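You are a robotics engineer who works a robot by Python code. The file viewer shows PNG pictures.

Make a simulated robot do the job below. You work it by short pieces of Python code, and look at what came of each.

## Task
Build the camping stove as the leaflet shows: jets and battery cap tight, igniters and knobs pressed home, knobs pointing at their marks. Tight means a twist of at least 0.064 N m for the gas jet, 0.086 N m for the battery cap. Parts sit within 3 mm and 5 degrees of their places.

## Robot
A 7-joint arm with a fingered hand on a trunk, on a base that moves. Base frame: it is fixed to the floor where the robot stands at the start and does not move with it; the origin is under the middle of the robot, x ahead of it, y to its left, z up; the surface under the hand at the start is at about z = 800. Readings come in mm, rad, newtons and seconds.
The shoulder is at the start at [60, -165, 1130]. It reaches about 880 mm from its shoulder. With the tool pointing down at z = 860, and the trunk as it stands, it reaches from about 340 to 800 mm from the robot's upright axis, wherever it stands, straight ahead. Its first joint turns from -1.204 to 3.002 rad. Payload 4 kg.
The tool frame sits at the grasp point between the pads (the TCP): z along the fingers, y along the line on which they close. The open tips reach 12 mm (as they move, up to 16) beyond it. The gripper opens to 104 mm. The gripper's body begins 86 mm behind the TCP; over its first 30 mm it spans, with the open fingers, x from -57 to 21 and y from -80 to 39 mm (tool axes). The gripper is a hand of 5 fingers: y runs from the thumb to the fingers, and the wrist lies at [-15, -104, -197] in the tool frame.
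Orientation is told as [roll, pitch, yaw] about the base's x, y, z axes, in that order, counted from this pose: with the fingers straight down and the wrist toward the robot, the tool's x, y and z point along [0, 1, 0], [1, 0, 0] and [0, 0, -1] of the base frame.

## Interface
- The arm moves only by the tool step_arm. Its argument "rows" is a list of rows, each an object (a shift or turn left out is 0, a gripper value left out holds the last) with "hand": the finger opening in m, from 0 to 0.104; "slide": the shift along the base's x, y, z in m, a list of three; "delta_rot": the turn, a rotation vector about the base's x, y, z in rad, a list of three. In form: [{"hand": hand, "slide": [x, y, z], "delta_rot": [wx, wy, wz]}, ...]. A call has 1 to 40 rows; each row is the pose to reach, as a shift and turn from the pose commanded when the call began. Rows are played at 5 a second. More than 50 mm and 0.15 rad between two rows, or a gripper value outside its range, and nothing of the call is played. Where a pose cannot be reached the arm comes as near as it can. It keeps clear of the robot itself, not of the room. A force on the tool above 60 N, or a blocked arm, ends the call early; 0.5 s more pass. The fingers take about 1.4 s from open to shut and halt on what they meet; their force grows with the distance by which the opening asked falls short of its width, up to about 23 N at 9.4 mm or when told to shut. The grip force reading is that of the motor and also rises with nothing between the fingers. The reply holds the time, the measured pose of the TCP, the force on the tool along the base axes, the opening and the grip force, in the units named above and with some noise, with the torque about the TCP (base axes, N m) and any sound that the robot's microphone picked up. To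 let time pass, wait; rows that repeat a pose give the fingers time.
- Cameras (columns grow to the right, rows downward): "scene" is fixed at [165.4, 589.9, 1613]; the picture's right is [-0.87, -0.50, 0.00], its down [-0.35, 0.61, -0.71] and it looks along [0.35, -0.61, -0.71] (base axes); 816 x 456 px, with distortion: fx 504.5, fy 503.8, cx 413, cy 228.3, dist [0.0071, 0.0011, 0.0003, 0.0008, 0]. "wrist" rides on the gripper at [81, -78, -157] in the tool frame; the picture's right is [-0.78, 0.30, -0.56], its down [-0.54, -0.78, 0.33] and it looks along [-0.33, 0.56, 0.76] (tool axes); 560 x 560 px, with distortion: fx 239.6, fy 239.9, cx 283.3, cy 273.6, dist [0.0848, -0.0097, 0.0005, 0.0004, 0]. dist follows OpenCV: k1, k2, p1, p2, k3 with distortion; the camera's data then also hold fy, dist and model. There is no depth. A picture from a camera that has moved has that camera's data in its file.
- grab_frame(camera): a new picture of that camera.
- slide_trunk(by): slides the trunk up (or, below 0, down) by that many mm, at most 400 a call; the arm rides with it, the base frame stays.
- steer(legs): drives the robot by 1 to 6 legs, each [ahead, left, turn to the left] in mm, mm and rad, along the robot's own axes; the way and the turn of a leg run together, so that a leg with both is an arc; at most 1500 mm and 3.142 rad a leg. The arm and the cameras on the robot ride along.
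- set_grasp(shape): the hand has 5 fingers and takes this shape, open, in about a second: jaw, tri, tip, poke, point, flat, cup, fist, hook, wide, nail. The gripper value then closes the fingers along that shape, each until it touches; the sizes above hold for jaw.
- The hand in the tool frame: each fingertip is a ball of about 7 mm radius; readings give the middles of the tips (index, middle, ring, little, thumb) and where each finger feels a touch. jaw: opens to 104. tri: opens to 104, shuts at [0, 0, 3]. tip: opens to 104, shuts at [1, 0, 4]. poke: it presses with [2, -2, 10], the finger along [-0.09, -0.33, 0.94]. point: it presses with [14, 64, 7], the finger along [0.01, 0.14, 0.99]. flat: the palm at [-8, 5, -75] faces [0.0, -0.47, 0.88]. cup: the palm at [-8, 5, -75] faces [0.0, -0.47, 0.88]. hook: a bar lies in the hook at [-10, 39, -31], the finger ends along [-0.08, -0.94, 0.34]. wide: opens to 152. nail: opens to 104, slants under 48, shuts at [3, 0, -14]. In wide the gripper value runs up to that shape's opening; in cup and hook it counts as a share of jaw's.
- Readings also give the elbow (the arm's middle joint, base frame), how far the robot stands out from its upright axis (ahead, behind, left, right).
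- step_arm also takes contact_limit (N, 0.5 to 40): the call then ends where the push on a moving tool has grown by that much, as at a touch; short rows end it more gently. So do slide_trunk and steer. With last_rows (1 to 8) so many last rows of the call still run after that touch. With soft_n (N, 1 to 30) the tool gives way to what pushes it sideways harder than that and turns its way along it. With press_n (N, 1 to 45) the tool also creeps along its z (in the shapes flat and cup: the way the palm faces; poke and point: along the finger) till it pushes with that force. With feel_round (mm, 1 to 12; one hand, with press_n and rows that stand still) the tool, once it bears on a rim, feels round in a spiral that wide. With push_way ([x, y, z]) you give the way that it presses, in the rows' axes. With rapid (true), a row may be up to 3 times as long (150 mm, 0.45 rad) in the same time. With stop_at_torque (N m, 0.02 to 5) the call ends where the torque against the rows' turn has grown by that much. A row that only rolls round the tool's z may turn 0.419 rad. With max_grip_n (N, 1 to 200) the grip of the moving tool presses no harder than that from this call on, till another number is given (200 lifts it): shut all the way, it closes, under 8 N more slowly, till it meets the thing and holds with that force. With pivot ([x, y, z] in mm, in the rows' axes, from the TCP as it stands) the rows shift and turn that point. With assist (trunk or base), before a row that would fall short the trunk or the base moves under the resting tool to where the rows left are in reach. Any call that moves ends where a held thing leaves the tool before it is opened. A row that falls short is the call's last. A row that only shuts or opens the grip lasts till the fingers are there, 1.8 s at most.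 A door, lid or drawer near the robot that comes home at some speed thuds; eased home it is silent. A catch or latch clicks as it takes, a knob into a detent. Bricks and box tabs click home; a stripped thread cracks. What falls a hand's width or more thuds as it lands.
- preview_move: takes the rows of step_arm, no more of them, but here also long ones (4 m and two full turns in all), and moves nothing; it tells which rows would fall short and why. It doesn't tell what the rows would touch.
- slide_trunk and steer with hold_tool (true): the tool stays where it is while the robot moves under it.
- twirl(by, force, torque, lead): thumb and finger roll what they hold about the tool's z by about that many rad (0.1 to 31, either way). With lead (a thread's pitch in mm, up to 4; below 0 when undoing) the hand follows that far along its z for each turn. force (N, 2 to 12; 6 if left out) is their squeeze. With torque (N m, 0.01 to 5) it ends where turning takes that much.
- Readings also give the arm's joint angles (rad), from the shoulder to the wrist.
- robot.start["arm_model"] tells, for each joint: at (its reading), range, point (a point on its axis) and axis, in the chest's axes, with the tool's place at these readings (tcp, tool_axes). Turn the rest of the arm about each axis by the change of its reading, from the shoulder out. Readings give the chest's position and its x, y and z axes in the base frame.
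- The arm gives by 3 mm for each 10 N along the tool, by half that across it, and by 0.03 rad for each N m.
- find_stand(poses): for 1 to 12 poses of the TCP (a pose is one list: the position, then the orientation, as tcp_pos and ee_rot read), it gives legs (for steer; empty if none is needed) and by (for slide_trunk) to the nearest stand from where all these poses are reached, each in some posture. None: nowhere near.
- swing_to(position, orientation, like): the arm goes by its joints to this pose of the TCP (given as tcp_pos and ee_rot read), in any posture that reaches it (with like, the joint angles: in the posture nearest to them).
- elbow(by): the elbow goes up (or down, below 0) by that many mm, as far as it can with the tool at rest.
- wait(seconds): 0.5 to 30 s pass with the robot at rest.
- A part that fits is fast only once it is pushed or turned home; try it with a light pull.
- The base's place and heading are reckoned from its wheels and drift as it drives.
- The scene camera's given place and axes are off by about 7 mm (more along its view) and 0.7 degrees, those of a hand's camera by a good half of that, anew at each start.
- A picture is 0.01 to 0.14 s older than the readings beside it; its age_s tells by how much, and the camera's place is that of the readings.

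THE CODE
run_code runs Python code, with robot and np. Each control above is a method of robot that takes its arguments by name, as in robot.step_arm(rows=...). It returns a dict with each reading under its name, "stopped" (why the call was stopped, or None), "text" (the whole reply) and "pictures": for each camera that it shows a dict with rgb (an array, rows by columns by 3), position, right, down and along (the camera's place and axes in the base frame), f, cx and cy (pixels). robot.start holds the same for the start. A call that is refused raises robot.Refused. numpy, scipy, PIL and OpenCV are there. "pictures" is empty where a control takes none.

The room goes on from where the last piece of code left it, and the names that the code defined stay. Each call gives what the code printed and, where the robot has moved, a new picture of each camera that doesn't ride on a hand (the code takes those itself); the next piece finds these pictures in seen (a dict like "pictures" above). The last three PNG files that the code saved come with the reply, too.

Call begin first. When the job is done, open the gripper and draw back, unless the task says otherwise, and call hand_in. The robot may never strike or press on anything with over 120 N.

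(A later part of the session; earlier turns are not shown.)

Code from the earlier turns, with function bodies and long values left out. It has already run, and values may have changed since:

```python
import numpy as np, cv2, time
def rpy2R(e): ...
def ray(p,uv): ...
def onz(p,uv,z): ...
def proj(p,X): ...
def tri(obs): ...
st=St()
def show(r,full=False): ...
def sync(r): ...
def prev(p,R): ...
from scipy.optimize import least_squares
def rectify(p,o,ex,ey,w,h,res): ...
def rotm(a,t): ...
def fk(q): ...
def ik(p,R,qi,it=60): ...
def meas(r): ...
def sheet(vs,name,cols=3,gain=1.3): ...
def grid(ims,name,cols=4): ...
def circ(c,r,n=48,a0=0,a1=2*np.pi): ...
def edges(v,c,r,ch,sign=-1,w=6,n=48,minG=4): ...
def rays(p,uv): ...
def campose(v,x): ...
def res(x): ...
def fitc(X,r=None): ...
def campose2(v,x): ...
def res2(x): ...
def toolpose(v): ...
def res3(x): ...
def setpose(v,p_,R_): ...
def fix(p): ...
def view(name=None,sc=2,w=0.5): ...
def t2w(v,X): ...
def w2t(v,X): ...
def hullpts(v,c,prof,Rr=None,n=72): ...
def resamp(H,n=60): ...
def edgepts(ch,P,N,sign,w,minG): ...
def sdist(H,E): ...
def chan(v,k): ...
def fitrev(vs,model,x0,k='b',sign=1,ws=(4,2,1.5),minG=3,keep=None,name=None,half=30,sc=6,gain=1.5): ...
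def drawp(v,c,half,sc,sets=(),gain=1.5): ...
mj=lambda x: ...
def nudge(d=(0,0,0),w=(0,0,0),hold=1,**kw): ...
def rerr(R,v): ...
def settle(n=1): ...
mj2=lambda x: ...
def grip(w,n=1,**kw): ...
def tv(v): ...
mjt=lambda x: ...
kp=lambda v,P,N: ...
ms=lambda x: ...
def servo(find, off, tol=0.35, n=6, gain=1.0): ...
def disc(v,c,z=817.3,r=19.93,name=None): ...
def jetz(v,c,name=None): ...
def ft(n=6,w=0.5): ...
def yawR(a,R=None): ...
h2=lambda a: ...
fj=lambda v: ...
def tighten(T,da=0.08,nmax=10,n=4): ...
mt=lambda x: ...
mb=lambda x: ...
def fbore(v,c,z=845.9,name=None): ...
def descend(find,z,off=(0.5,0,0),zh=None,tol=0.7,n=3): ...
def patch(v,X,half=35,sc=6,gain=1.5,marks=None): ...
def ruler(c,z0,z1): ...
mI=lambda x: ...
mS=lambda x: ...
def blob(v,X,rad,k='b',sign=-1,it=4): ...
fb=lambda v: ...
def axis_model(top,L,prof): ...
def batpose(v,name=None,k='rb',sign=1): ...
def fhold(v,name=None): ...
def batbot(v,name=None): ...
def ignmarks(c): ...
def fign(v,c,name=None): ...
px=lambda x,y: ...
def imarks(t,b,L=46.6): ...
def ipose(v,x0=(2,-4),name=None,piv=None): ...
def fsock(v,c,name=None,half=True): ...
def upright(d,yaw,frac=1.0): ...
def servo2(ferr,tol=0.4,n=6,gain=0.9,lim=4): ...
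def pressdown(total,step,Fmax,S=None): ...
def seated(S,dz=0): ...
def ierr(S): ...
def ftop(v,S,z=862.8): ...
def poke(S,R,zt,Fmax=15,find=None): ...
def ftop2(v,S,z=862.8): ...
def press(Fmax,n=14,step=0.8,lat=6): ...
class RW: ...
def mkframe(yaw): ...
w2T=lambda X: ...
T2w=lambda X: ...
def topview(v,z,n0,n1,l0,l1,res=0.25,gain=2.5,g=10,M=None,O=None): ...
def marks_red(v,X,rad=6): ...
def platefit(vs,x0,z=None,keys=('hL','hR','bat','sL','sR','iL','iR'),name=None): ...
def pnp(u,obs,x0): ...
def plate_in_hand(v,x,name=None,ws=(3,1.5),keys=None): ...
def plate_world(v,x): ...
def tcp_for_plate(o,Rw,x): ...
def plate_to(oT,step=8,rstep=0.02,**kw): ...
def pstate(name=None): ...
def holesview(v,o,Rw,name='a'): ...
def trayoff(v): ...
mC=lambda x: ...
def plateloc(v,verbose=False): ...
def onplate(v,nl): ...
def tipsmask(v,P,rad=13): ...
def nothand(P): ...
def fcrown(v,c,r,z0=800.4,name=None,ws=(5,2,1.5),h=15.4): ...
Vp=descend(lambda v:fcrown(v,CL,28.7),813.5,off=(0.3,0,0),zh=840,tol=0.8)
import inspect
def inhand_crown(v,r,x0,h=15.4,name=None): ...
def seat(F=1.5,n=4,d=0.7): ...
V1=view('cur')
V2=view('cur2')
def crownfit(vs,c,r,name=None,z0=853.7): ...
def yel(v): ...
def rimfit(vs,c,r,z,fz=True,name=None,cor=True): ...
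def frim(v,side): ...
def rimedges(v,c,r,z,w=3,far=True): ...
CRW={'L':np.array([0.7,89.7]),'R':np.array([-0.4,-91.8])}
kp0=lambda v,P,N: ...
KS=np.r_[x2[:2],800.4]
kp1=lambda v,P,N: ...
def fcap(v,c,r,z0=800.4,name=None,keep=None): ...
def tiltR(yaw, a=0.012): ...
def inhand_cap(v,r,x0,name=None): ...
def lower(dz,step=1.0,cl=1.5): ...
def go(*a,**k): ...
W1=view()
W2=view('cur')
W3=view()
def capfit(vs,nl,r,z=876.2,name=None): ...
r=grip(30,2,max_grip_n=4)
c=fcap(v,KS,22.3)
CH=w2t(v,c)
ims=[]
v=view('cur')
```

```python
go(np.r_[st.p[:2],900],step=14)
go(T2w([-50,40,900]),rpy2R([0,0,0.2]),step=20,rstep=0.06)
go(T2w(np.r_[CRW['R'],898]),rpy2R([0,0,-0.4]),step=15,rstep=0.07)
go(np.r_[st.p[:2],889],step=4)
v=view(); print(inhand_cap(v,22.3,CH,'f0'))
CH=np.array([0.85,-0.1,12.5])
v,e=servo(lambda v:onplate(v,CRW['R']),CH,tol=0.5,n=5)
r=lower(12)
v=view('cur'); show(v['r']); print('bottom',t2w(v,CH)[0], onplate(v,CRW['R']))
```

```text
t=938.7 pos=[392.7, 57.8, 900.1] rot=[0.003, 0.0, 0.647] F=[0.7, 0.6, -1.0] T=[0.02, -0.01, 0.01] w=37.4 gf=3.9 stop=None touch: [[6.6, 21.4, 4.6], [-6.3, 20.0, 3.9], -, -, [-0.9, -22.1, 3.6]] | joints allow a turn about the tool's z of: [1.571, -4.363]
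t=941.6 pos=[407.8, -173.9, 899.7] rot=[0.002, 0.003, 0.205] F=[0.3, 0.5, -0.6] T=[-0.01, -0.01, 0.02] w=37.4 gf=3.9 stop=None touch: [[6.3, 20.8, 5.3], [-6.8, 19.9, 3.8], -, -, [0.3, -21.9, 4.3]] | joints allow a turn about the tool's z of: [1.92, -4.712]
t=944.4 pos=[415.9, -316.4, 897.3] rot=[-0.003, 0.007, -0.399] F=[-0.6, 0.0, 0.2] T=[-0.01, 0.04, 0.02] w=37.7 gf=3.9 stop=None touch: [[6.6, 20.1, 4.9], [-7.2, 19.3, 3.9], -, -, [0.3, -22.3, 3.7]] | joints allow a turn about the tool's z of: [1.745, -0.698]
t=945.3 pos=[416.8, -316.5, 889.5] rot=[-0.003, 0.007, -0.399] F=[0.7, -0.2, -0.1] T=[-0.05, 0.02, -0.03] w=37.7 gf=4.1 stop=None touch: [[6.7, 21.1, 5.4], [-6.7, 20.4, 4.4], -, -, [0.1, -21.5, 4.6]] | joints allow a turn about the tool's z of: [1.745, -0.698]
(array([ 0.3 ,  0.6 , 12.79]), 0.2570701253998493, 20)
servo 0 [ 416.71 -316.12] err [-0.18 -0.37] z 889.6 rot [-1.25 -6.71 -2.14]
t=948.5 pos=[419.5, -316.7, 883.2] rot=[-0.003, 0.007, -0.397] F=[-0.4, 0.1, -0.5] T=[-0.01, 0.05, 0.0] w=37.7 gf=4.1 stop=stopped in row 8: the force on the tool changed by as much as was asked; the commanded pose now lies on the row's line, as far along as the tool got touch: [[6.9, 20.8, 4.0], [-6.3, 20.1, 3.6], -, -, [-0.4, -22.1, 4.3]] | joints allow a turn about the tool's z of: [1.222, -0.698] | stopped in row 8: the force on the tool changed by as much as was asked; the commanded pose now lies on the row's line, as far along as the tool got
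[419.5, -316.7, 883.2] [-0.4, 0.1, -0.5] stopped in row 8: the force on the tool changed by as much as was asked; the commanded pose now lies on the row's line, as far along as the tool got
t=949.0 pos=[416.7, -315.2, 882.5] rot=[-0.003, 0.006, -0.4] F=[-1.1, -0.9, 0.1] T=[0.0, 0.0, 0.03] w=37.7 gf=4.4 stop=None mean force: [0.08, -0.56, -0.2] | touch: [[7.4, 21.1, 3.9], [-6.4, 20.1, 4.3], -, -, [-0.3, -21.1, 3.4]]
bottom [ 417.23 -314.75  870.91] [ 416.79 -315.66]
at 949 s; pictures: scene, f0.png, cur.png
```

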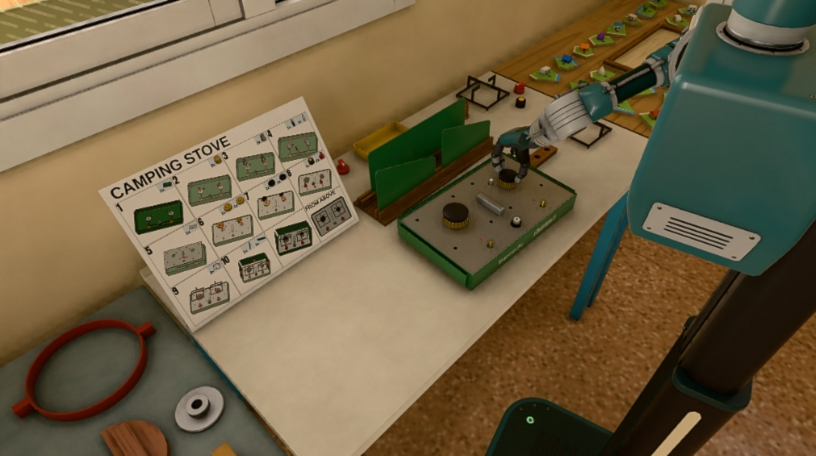

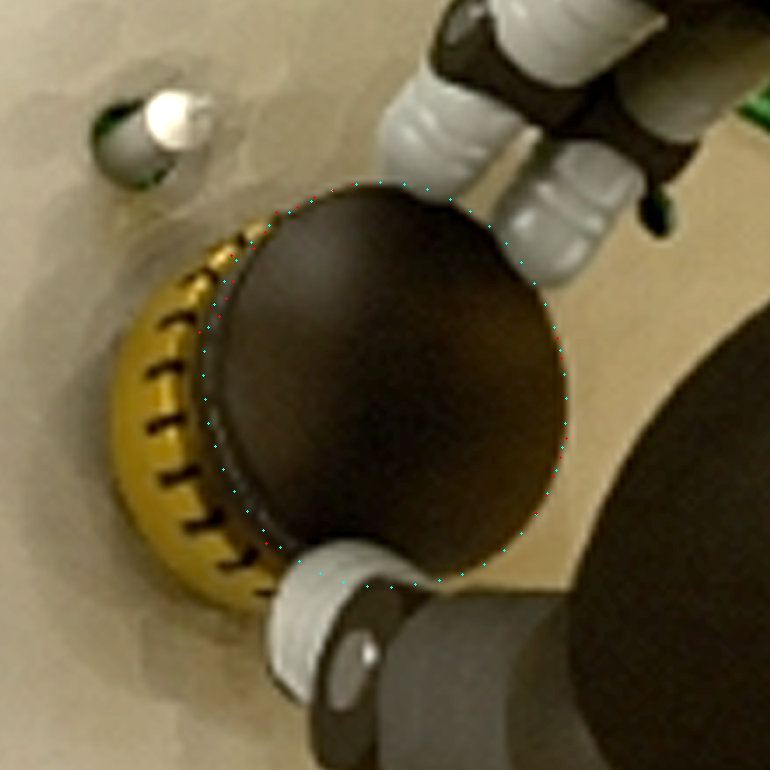

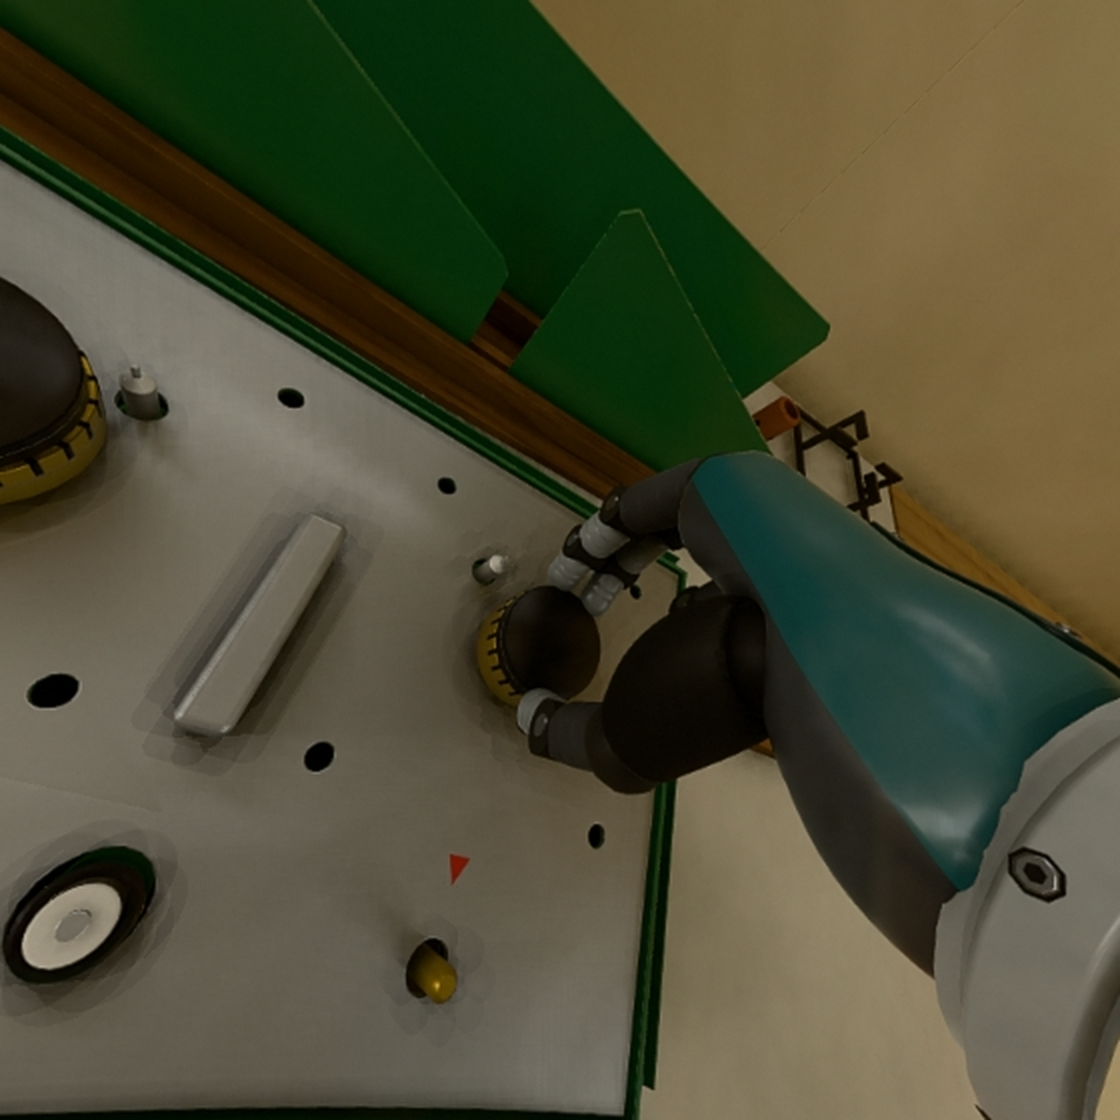

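```python
seat(F=0.8,n=3,d=0.6)
v=view(); print('bottom',t2w(v,CH)[0], onplate(v,CRW['R']))
grip(58,1); sync(st.last)
go(st.p+[0,0,40],step=10)
W1=view()
go(T2w([-20,-150,915]),rpy2R([0,0,-0.3]),step=25,rstep=0.12)
W2=view('cur')
go(T2w([-10,-130,925]),rpy2R([0,0,0.4]),step=25,rstep=0.12)
W3=view()
print(capfit([W1,W2,W3],CRW['R'],22.3))
c=T2w(np.r_[CRW['R'],872])
grid([patch(w,c,half=50,sc=6,gain=2.5,marks=np.vstack([circ(T2w(np.r_[CRW['R'],869.4]),23),circ(T2w(np.r_[CRW['R'],876.6]),22.3)])) for w in (W1,W2,W3)],'p',3)
```

```text
[416.7, -315.2, 882.5] [-0.01, -0.37, 0.16]
[417.9, -316.0, 882.3] [-0.24, 0.22, 0.8]
[417.9, -316.0, 882.4] [-0.65, 0.1, 0.35]
bottom [ 418.03 -315.25  870.42] [ 416.77 -316.37]
t=953.6 pos=[418.3, -316.1, 882.0] rot=[-0.003, 0.006, -0.4] F=[0.6, -0.6, -0.3] T=[-0.01, -0.04, 0.01] w=58.3 gf=0.0 stop=None mean force: [-0.14, -0.12, 0.39] | joints allow a turn about the tool's z of: [1.222, -0.698]
t=954.9 pos=[418.1, -317.1, 921.5] rot=[-0.003, 0.006, -0.4] F=[-0.3, 0.2, -0.8] T=[-0.05, -0.02, -0.01] w=58.5 gf=0.0 stop=None joints allow a turn about the tool's z of: [1.047, -2.443]
t=956.5 pos=[381.9, -365.0, 914.4] rot=[0.004, -0.005, -0.297] F=[-0.3, 0.0, -1.6] T=[0.01, 0.01, -0.02] w=58.5 gf=0.0 stop=None joints allow a turn about the tool's z of: [1.92, -0.698]
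t=958.8 pos=[395.5, -350.0, 925.6] rot=[0.007, -0.004, 0.401] F=[0.0, 0.6, -0.3] T=[-0.02, 0.01, -0.01] w=58.5 gf=0.1 stop=None joints allow a turn about the tool's z of: [2.618, -5.061]
(array([  0.69, -90.55, 876.86]), np.float64(0.19066790466385442), 97)
at 959 s; pictures: scene, cur.png, p.png
```

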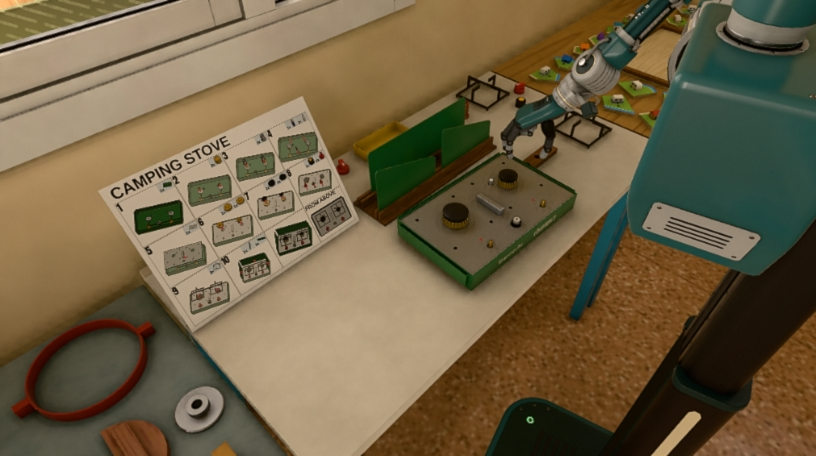

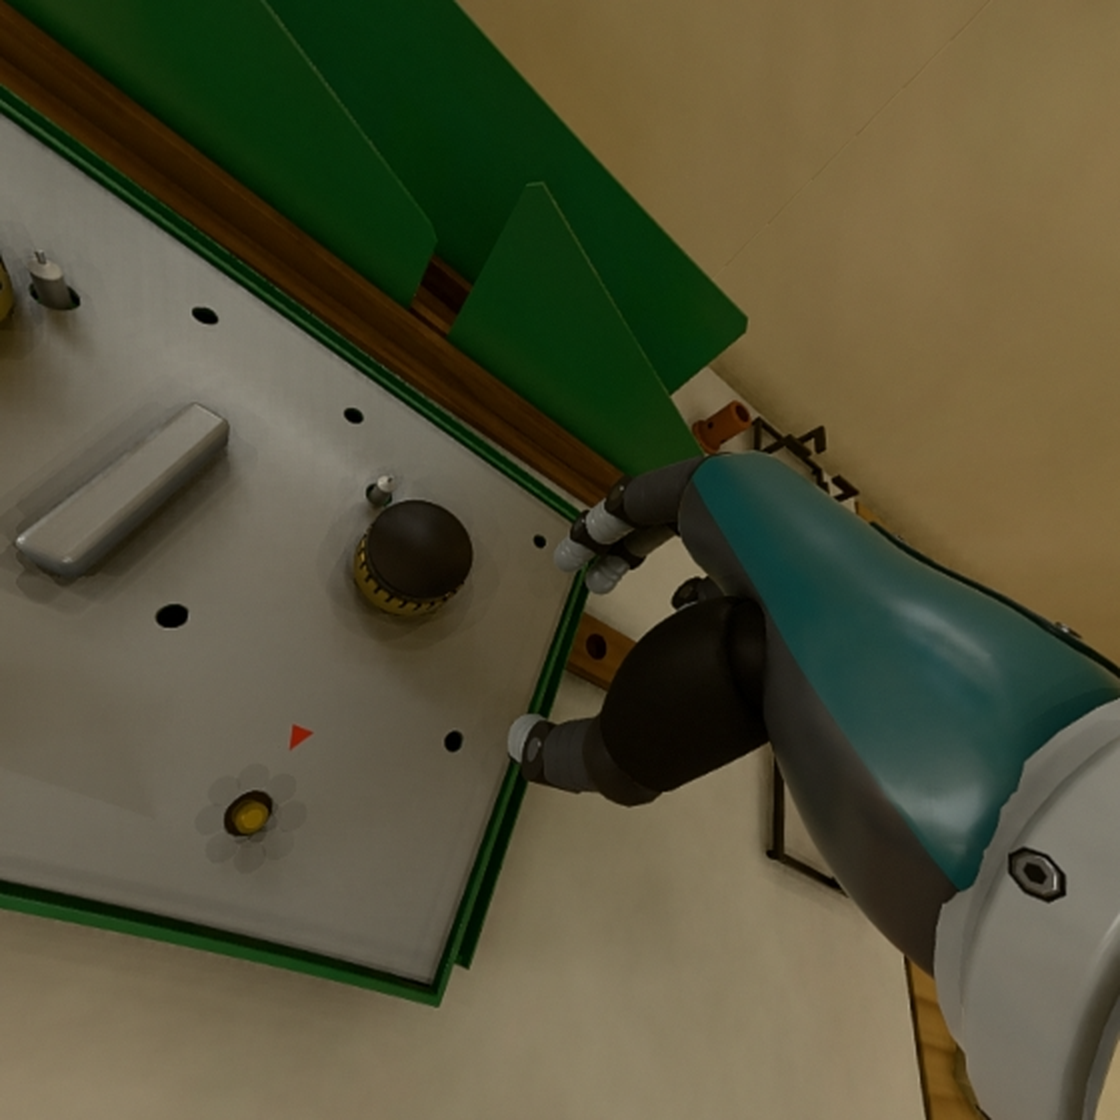

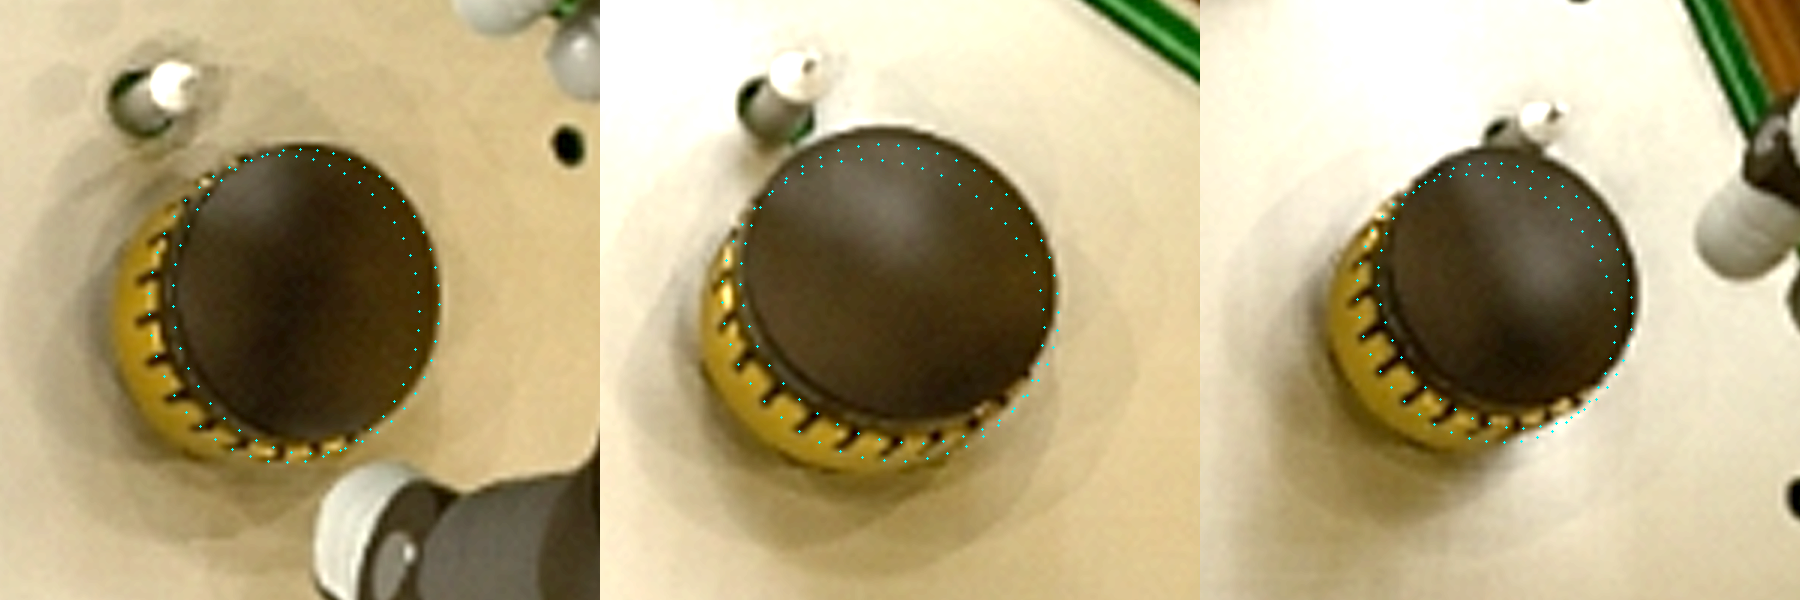

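```python
K1=np.array([819,-211.5,800.4])
go(np.r_[st.p[:2],1010],step=35)
for p,yw in (([690,-270,1010],0.0),([700,-300,1010],0.6),([819,-211,812],0.1),([819,-211,812],-0.6),([819,-211,812],0.8)):
    print(p,yw,prev(p,rpy2R([0,0,yw]))['text'].split('\n')[0][:10])
go([640,-280,1010],rpy2R([0,0,0.0]),step=35,rstep=0.12)
A1=view('cur')
go([690,-330,1010],rpy2R([0,0,0.6]),step=35,rstep=0.12)
A2=view('cur2')
```

```text
t=960.3 pos=[395.5, -348.5, 1010.4] rot=[0.005, -0.004, 0.401] F=[0.4, -0.6, 0.1] T=[0.02, -0.03, 0.02] w=58.5 gf=0.1 stop=None joints allow a turn about the tool's z of: [2.269, -6.109]
every row is in reach
fingertips at the last pose, as now bent (base frame): [[725.0, -261.0, 1005.0], [725.0, -279.0, 1005.0], [682.0, -295.0, 1065.0], [681.0, -307.0, 1071.0], [652.0, -270.0, 1006.0]]
[690, -270, 1010] 0.0 every row 
every row is in reach
fingertips at the last pose, as now bent (base frame): [[724.0, -272.0, 1005.0], [734.0, -287.0, 1005.0], [708.0, -325.0, 1065.0], [713.0, -335.0, 1071.0], [669.0, -321.0, 1006.0]]
[700, -300, 1010] 0.6 every row 
would fall short: row 5 (row 5: the arm is stretched; short by 26.0 mm and 0.017 rad; the last pose is in reach with the trunk moved by -100.0 mm; with assist the robot looks for a place from which the rows are in reach)
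fingertips at the last pose, as now bent (base frame): [[853.0, -198.0, 807.0], [855.0, -216.0, 807.0], [814.0, -237.0, 867.0], [814.0, -249.0, 873.0], [782.0, -215.0, 808.0]]
[819, -211, 812] 0.1 would fall
would fall short: row 5 (row 5: the arm is stretched; short by 25.0 mm and 0.052 rad; the last pose is in reach with the trunk moved by -100.0 mm; with assist the robot looks for a place from which the rows are in reach)
fingertips at the last pose, as now bent (base frame): [[853.0, -224.0, 807.0], [843.0, -239.0, 807.0], [798.0, -228.0, 867.0], [791.0, -237.0, 873.0], [788.0, -190.0, 808.0]]
[819, -211, 812] -0.6 would fall
would fall short: row 5 (row 5: the arm is stretched; short by 72.0 mm and 0.052 rad; the last pose is in reach with the trunk moved by -250.0 mm; with assist the robot looks for a place from which the rows are in reach)
fingertips at the last pose, as now bent (base frame): [[837.0, -179.0, 807.0], [850.0, -191.0, 807.0], [831.0, -234.0, 867.0], [839.0, -243.0, 873.0], [793.0, -238.0, 808.0]]
[819, -211, 812] 0.8 would fall
t=962.5 pos=[639.3, -278.5, 1009.1] rot=[0.006, -0.004, 0.001] F=[0.2, 0.2, 0.8] T=[0.01, 0.0, -0.02] w=58.5 gf=0.1 stop=None joints allow a turn about the tool's z of: [0.873, -1.222]
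t=964.7 pos=[691.6, -329.9, 1008.8] rot=[0.004, -0.006, 0.598] F=[-0.3, -1.1, 0.6] T=[0.05, 0.04, 0.01] w=58.5 gf=0.0 stop=None joints allow a turn about the tool's z of: [0.349, 0.0]
at 965 s; pictures: scene, cur.png, cur2.png
```

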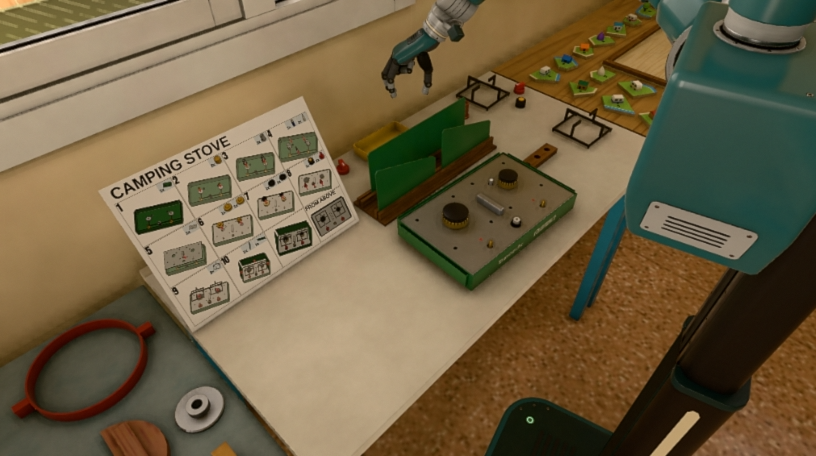

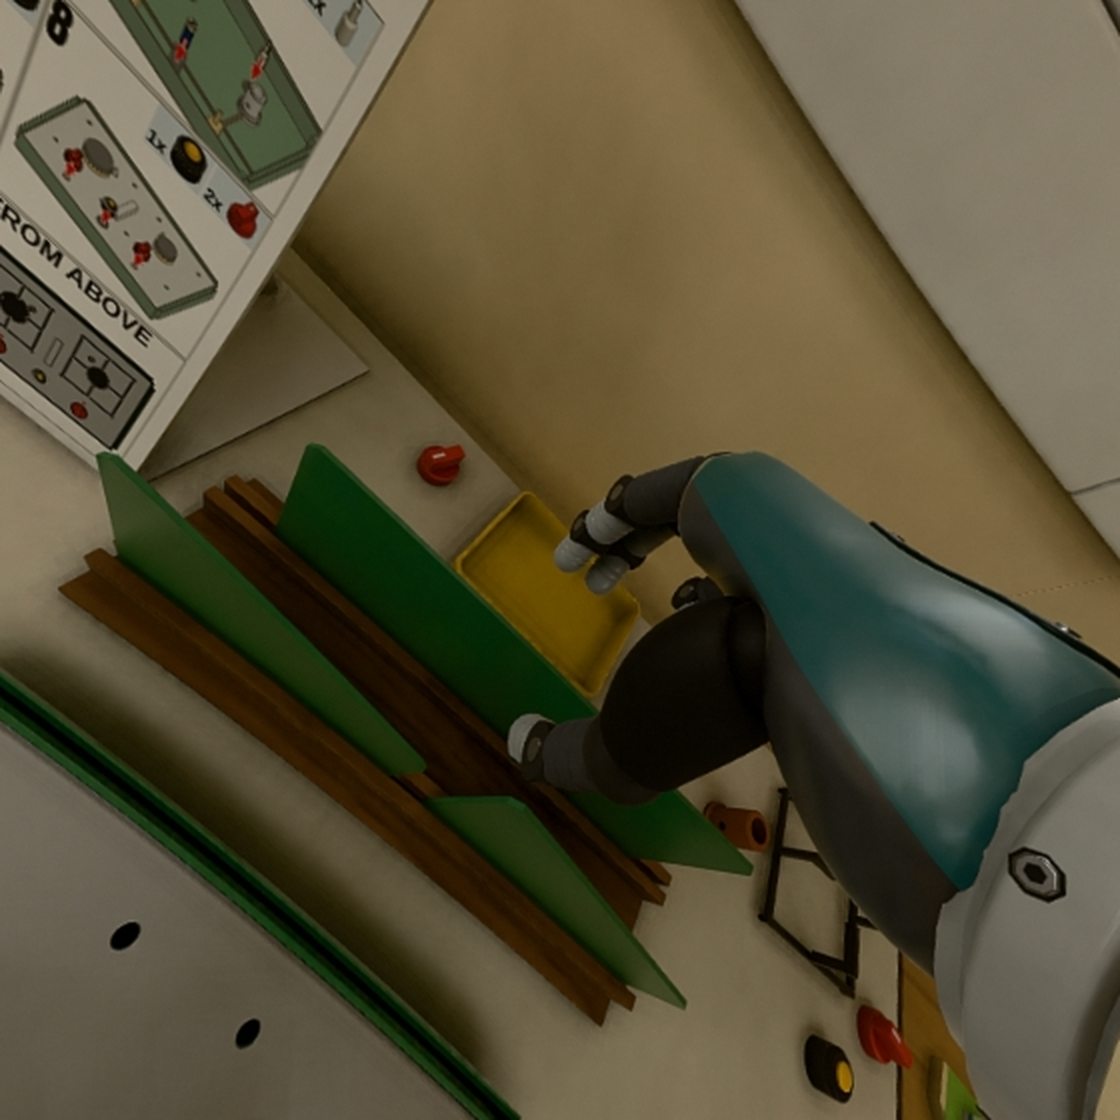

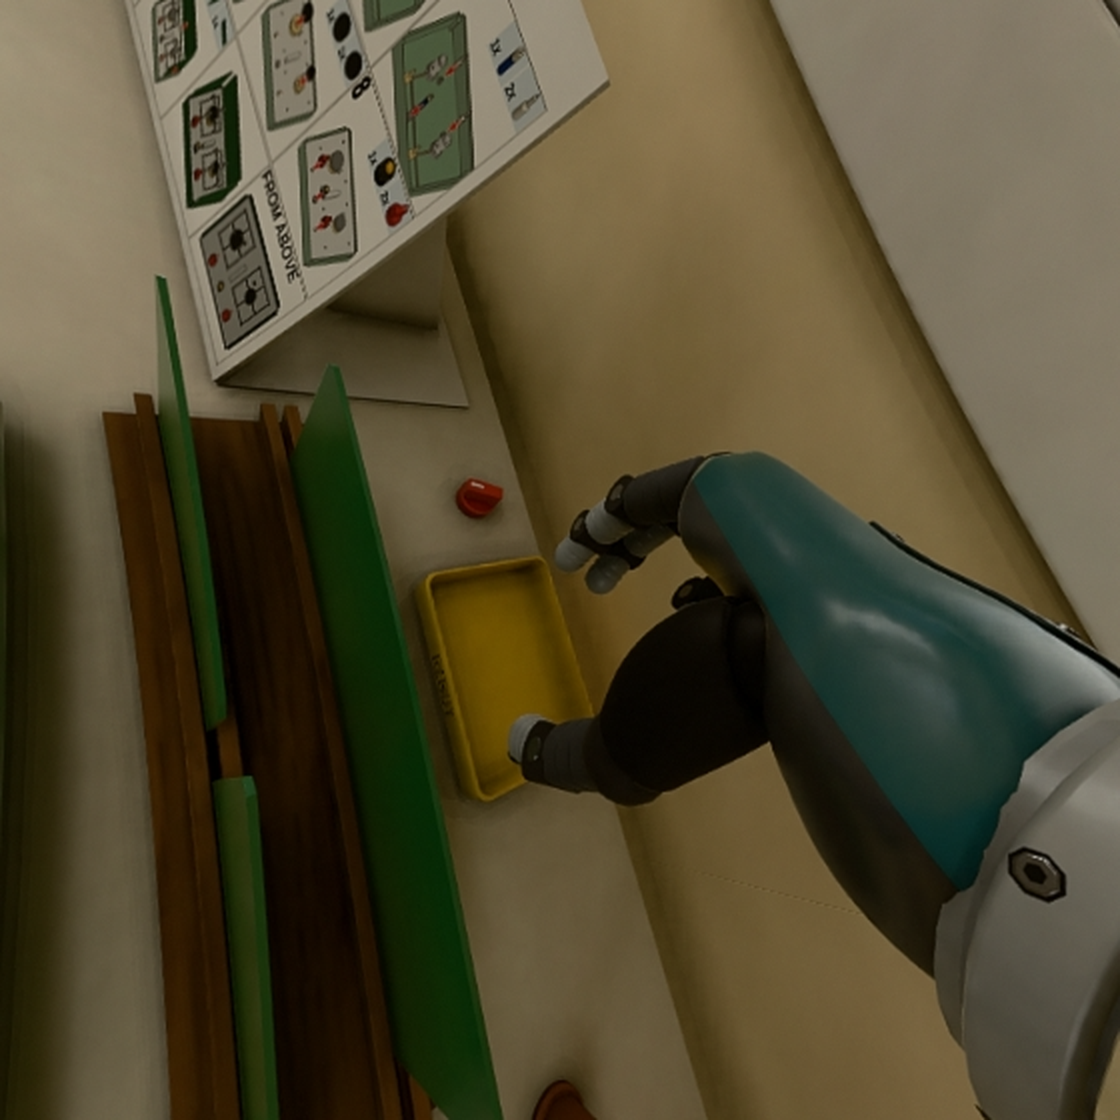

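```python
def tr2(a,b,A=None,B=None):
    return tri([(A or A1,h2(a)),(B or A2,h2(b))])
print('leaf BR',tr2((133,482),(216,384)))
print('foot',tr2((369,372),(468,407)))
print('knob',tr2((441,465),(479,498)))
print('shield TL',tr2((315,444),(334,365)))
print('side TL',tr2((104,454),(161,277)))
print('ytray',tr2((527,493),(545,557)),tr2((456,563),(424,577)))
print('leaf TR',tri([(A2,h2((609,82))),(V2,h2((1087,298)))]))
print('back edge',onz(A1,h2((294,250)),800.4),onz(A2,h2((530,520)),800.4),onz(A2,h2((700,1110)),800.4))
grid([patch(A1,K1+[0,0,10],half=20,sc=14,gain=2.0),patch(A2,K1+[0,0,10],half=20,sc=14,gain=2.0),drawp(A1,h2((80,380)),45,6,[],2.0)[:,:][np.linspace(0,539,560).astype(int)][:,np.linspace(0,539,560).astype(int)]],'p',3)
```

```text
leaf BR (array([683.94, -78.66, 807.25]), [2.232751273001088, 2.0400762310617604])
foot (array([ 862.47, -126.65,  805.99]), [0.801507976503294, 0.7035696494047717])
knob (array([ 821.32, -213.82,  809.97]), [0.6205382772430627, 0.6055885416440795])
shield TL (array([ 698.89, -156.31,  934.74]), [0.3788790781494591, 0.3574271827182505])
side TL (array([ 648.46, -108.35,  933.63]), [0.8057486437633122, 0.7438923836380387])
ytray (array([ 838.1 , -288.04,  828.44]), [1.488786945567382, 1.5405374553287208]) (array([ 735.33, -260.8 ,  830.08]), [0.8799616960816946, 0.9556266403650735])
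leaf TR (array([ 826.48, -115.9 , 1065.61]), [0.7955728200031936, 0.6303296716661551])
back edge [925.04 -28.23 800.4 ] [ 868.66 -247.75  800.4 ] [ 750.29 -684.24  800.4 ]
at 965 s; pictures: p.png
```

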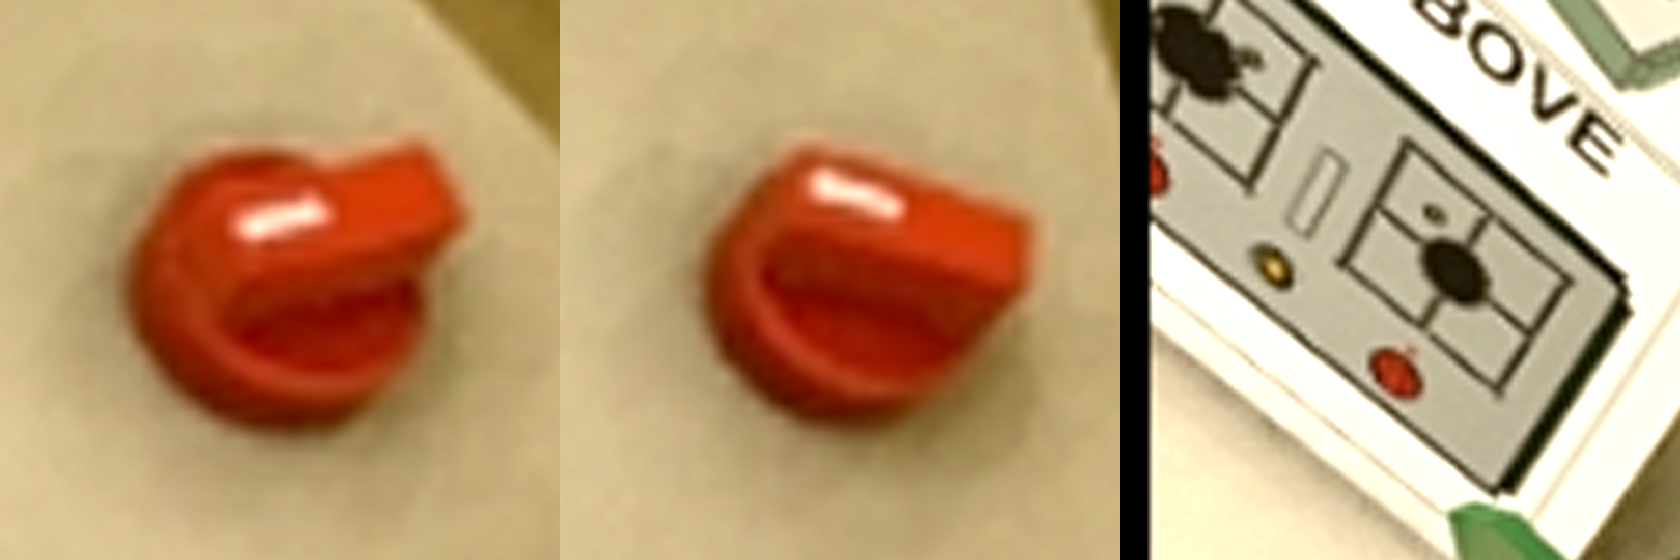

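```python
def ppx(v,X,half,sc,uv):
    c=proj(v,X)[0]; return np.round(c)-half+ (np.array(uv,float)+0.5)/sc-0.5
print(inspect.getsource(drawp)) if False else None
X=K1+[0,0,10]
def tp(a,b): return tri([(A1,ppx(A1,X,20,14,a)),(A2,ppx(A2,X,20,14,np.array(b)-[560,0]))])
for nm,a,b in (('white near',(240,228),(812,183)),('white far',(328,208),(902,208)),('far top c1',(428,145),(1033,215)),('far top c2',(467,212),(1025,285))):
    print(nm,tp(a,b))
def red(v):
    a=v['rgb'].astype(float); return a[...,0]-a[...,1]
_chan=chan
def chan(v,k):
    if k=='red': return red(v)
    if k=='g': return v['rgb'][...,1].astype(float)
    return _chan(v,k)
def lowside(c):
    def k(v,P,N):
        d=proj(v,c)[0]-proj(v,c+[0,0,10])[0]; d/=np.linalg.norm(d); return N@d>-0.2
    return k
print(fitrev([A1,A2],lambda x:([x[0],x[1],0],[(x[2],800.4),(x[2],800.4+x[3])]),[820,-213,16,12],'red',-1,ws=(4,2,1.5),keep=lowside(K1),name='f0',half=20,sc=14,gain=2.0))
```

```text
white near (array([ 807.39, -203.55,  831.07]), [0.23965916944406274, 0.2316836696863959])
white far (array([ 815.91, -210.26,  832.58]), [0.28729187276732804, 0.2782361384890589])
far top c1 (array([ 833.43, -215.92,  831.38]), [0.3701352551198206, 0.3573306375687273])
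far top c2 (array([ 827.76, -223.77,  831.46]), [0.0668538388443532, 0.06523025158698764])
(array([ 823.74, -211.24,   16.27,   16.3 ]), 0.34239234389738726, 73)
at 965 s; pictures: f0.png
```

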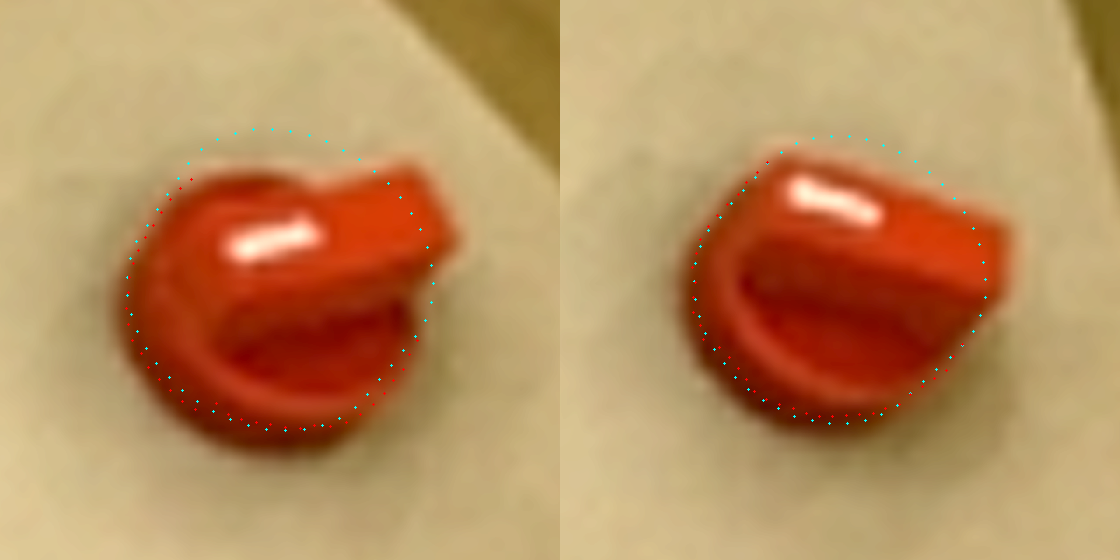

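```python
def rayd(v,uv):
    p=onz(v,uv,v['position'][2]-100); d=p-v['position']; return d/np.linalg.norm(d)
def lineplane(v,a,b):
    n=np.cross(rayd(v,h2(a)),rayd(v,h2(b))); n/=np.linalg.norm(n); return n,n@v['position']
n1,d1=lineplane(A1,(1020,592),(1118,577)); n2,d2=lineplane(A2,(690,870),(858,912))
print(n1,n2)
for z in (800,900,1000):
    p=np.linalg.solve([n1,n2,[0,0,1]],[d1,d2,z]); print(p, (p[:2]-[821,-213])@[0.965,-0.262])
im=[drawp(A1,h2((1040,580)),45,6,[],3.0),drawp(A2,h2((775,890)),45,6,[],3.0)]
grid(im,'p',2)
# sill lower front edge (horizontal line)
n1,d1=lineplane(A1,(735,0),(1118,555)); n2,d2=lineplane(A2,(770,0),(1085,650))
for y in (-100,-200,-300):
    p=np.linalg.solve([n1,n2,[0,1,0]],[d1,d2,y]); print('sill',p,(p[:2]-[821,-213])@[0.965,-0.262])
```

```text
[-0.82 -0.56 -0.05] [-0.74 -0.68  0.  ]
[ 881.72 -630.34  800.  ] 167.93581696717536
[ 858.89 -605.48  900.  ] 139.3920245880351
[ 836.06 -580.62 1000.  ] 110.84823220889479
sill [ 979.71 -100.   1101.6 ] 123.54969590934581
sill [ 914.64 -200.   1107.71] 86.96043237359899
sill [ 849.58 -300.   1113.82] 50.37116883785196
at 965 s; pictures: p.png
```

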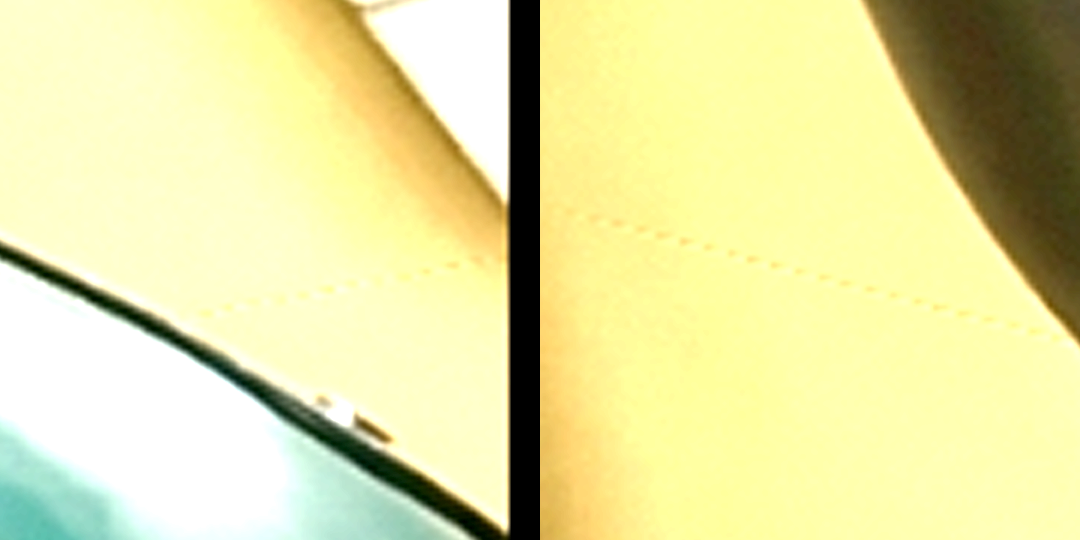

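```python
rays=[]
for v_,pts in ((A1,[(1020,592),(1118,577)]),(A2,[(690,870),(858,912)]),(Vp,[(828,2),(700,163)]),(V1,[(850,472),(1115,359)])):
    az=[]
    for uv in pts:
        u=h2(uv); K=np.array([[v_['f'],0,v_['cx']],[0,v_.get('fy',v_['f']),v_['cy']],[0,0,1]])
        d=onz(v_,u,v_['position'][2]-100)-v_['position']
        if d@v_['along']<0: d=-d
        az.append(np.arctan2(d[1],d[0]))
    print(v_['position'],np.round(az,3)); rays.append((v_['position'][:2],np.mean(az)))
A=np.array([[-np.sin(a),np.cos(a)] for p,a in rays]); b=np.array([A[i]@rays[i][0] for i in range(len(rays))])
p=np.linalg.lstsq(A,b,rcond=None)[0]; print(p,A@p-b,(p-[821,-213])@[0.965,-0.262])
```

```text
Traceback (most recent call last):
  File "code138", line 6, in <module>
    d=onz(v_,u,v_['position'][2]-100)-v_['position']
      ~~~^^^^^^^^^^^^^^^^^^^^^^^^^^^^
TypeError: 'numpy.ndarray' object is not callable
at 965 s; pictures: none, as the robot has not moved
```

```python
import types,dis
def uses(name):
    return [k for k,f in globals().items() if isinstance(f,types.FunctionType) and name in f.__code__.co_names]
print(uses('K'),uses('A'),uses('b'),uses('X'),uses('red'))
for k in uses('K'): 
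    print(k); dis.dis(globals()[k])
print([k for k in A1.keys()])
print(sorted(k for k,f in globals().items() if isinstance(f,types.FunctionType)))
```

```text
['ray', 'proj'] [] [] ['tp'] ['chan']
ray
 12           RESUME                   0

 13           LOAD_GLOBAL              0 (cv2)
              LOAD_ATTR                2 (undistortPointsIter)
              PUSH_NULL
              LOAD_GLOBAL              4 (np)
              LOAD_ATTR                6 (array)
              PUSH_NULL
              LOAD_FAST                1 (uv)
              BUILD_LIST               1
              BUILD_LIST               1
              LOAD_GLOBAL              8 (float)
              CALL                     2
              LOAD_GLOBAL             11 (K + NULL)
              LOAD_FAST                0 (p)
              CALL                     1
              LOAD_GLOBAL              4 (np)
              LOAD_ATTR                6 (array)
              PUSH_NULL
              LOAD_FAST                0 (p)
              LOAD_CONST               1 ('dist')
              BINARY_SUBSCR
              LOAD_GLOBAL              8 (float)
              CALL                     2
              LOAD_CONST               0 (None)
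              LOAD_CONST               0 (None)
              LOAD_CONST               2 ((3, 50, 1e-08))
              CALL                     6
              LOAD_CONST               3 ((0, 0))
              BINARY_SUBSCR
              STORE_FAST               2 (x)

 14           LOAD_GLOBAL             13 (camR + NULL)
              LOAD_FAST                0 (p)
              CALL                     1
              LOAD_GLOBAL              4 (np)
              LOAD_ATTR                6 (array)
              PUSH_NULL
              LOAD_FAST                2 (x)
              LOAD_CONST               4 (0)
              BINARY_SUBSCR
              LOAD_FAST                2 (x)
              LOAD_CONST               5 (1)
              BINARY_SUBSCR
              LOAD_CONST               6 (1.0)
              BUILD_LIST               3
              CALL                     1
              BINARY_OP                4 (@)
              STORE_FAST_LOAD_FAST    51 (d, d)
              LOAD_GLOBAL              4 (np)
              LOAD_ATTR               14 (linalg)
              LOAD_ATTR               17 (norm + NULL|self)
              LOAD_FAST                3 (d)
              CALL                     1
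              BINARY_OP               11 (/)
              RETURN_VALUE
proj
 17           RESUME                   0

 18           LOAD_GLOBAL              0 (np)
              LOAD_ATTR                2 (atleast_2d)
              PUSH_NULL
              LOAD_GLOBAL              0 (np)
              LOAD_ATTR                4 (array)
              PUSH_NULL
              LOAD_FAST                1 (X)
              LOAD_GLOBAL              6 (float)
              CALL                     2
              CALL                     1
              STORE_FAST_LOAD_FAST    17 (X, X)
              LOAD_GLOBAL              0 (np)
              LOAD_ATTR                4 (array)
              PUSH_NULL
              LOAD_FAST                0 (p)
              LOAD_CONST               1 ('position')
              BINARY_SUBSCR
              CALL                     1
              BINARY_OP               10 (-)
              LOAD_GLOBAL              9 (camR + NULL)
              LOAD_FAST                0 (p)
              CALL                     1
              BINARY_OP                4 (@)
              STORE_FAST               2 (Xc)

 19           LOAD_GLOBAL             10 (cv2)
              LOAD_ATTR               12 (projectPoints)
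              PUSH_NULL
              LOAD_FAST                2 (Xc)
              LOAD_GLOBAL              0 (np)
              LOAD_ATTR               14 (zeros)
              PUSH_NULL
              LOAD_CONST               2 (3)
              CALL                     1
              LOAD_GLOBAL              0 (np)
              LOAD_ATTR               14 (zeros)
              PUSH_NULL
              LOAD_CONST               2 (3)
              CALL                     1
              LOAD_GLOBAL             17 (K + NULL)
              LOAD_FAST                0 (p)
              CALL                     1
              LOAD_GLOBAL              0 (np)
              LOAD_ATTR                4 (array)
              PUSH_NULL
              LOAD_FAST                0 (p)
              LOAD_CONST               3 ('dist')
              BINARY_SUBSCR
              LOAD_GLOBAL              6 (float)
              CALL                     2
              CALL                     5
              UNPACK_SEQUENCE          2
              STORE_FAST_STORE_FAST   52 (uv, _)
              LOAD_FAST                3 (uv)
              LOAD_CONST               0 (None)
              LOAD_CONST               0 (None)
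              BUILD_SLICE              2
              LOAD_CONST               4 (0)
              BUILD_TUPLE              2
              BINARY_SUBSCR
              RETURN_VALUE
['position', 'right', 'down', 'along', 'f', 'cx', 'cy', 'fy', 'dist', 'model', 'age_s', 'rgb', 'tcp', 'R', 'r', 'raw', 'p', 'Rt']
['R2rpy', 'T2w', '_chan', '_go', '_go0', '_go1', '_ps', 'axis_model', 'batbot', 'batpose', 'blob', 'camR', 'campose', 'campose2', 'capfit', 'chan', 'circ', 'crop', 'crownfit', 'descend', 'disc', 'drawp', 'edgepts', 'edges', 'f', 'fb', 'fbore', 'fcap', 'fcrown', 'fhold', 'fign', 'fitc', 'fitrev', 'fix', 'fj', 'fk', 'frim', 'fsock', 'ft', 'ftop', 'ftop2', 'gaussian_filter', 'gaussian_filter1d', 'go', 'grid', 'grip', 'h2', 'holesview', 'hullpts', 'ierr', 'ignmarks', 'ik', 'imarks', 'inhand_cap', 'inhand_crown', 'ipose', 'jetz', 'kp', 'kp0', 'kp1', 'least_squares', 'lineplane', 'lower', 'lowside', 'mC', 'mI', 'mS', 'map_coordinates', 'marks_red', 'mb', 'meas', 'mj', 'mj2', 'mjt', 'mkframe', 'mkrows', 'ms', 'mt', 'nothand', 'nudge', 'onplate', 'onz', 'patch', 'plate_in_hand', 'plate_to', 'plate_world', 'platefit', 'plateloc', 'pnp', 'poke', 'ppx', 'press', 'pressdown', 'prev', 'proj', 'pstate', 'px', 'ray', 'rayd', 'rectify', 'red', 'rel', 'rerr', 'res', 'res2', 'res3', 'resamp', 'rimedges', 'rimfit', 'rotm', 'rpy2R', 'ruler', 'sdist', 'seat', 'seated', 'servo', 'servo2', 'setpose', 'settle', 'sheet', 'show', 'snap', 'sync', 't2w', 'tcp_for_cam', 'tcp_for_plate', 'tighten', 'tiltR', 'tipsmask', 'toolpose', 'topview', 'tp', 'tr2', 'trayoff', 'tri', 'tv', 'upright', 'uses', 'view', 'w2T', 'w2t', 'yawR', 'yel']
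at 965 s; pictures: none, as the robot has not moved
```

```python
def K(p): return np.array([[p['f'],0,p['cx']],[0,p.get('fy',p['f']),p['cy']],[0,0,1.]])
print(tr2((441,465),(479,498)))
rays=[]
for v_,pts in ((A1,[(1020,592),(1118,577)]),(A2,[(690,870),(858,912)]),(Vp,[(828,2),(700,163)]),(V1,[(850,472),(1115,359)])):
    az=[]
    for uv in pts:
        d=ray(v_,h2(uv)); az.append(np.arctan2(d[1],d[0]))
    print(v_['position'],np.round(az,3)); rays.append((v_['position'][:2],np.mean(az)))
AA=np.array([[-np.sin(a),np.cos(a)] for p,a in rays]); bb=np.array([AA[i]@rays[i][0] for i in range(len(rays))])
p=np.linalg.lstsq(AA,bb,rcond=None)[0]; print(p,AA@p-bb,(p-[821,-213])@[0.965,-0.262])
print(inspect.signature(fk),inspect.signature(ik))
print(robot.start['arm_model'])
```

```text
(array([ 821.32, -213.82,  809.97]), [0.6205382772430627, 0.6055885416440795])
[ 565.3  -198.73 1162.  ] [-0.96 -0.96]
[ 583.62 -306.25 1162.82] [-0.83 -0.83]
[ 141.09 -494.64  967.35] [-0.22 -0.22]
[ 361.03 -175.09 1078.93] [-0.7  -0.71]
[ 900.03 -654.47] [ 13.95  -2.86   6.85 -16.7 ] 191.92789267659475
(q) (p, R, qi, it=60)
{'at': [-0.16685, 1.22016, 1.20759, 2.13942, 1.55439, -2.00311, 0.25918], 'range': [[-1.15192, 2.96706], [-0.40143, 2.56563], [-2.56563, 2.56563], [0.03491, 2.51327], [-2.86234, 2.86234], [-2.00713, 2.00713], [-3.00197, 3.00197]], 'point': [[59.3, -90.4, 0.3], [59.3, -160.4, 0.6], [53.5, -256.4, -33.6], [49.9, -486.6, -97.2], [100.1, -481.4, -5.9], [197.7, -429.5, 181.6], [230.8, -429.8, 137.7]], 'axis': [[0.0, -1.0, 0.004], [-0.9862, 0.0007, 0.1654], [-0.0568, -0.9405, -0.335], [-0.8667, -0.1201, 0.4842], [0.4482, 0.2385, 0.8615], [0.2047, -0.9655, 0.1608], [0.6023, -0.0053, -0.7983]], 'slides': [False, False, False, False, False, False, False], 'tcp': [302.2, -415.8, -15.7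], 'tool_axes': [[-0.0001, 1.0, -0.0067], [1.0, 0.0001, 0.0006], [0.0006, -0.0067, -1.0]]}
at 965 s; pictures: none, as the robot has not moved
```

```python
sc=robot.grab_frame(camera='scene')['pictures']['scene']
e_s=np.array([0.965,-0.262,0])
L=[]
for v_,pts in ((sc,[(2,171),(200,90),(410,4)]),(A1,[h2((735,0)),h2((930,275)),h2((1118,555))]),(A2,[h2((770,0)),h2((1085,650))])):
    sl=[ray(v_,u)[2]/(ray(v_,u)@e_s) for u in pts]; print(np.round(sl,3)); L.append((np.array(v_['position'])@e_s,v_['position'][2],np.mean(sl)))
for j in (1,2):
    s=np.linalg.solve([[L[0][2],-1],[L[j][2],-1]],[L[0][2]*L[0][0]-L[0][1],L[j][2]*L[j][0]-L[j][1]]); print(s, s[0]-np.array([821,-213,0])@e_s)
r=robot.find_stand(poses=[[821,-213,826,0,0,0.96],[821,-213,1000,0,0,0.96],[500,100,826,0,0,-1.3]]); print(r['text'])
print(st.last['text'])
```

```text
[-0.56 -0.55 -0.54]
[-0.16 -0.14 -0.16]
[-0.18 -0.2 ]
[ 917.4  1112.68] 69.33071876696113
[ 923.5  1109.34] 75.4255026945716
legs: [[150.0, -75.0, 0.0]]
by: -200.0
time: 965.2
tcp_pos: [690.4, -329.5, 1009.0]
ee_rot: [0.004, -0.006, 0.598]
ft_force: [0.2, 0.8, 0.1]
mean force: [-0.02, -0.24, 0.31]
torque: [0.02, -0.01, -0.01]
width: 58.5
gripper_force: 0.0
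shape: tri
fingertips: [[9.7, 36.0, 4.2], [-9.0, 36.3, 4.6], [-24.3, -6.8, -56.1], [-37.1, -8.0, -61.8], [-0.4, -36.7, 2.3]]
joint angles: [-1.15, 2.541, 0.115, 1.229, 0.552, 0.496, 1.511]
elbow: [377.5, -355.0, 1424.1]
trunk travel left (down, up): [-822.0, 88.0]
robot x, y, heading: [55.3, 4.4, -0.008]
stands out: [705.0, 240.0, 240.0, 461.0]
chest position: [57.4, -0.2, 1327.9]
chest axes: [[1.0, -0.006, -0.0031], [0.006, 1.0, 0.0032], [0.0031, -0.0032, 1.0]]
at 965 s; pictures: scene
```

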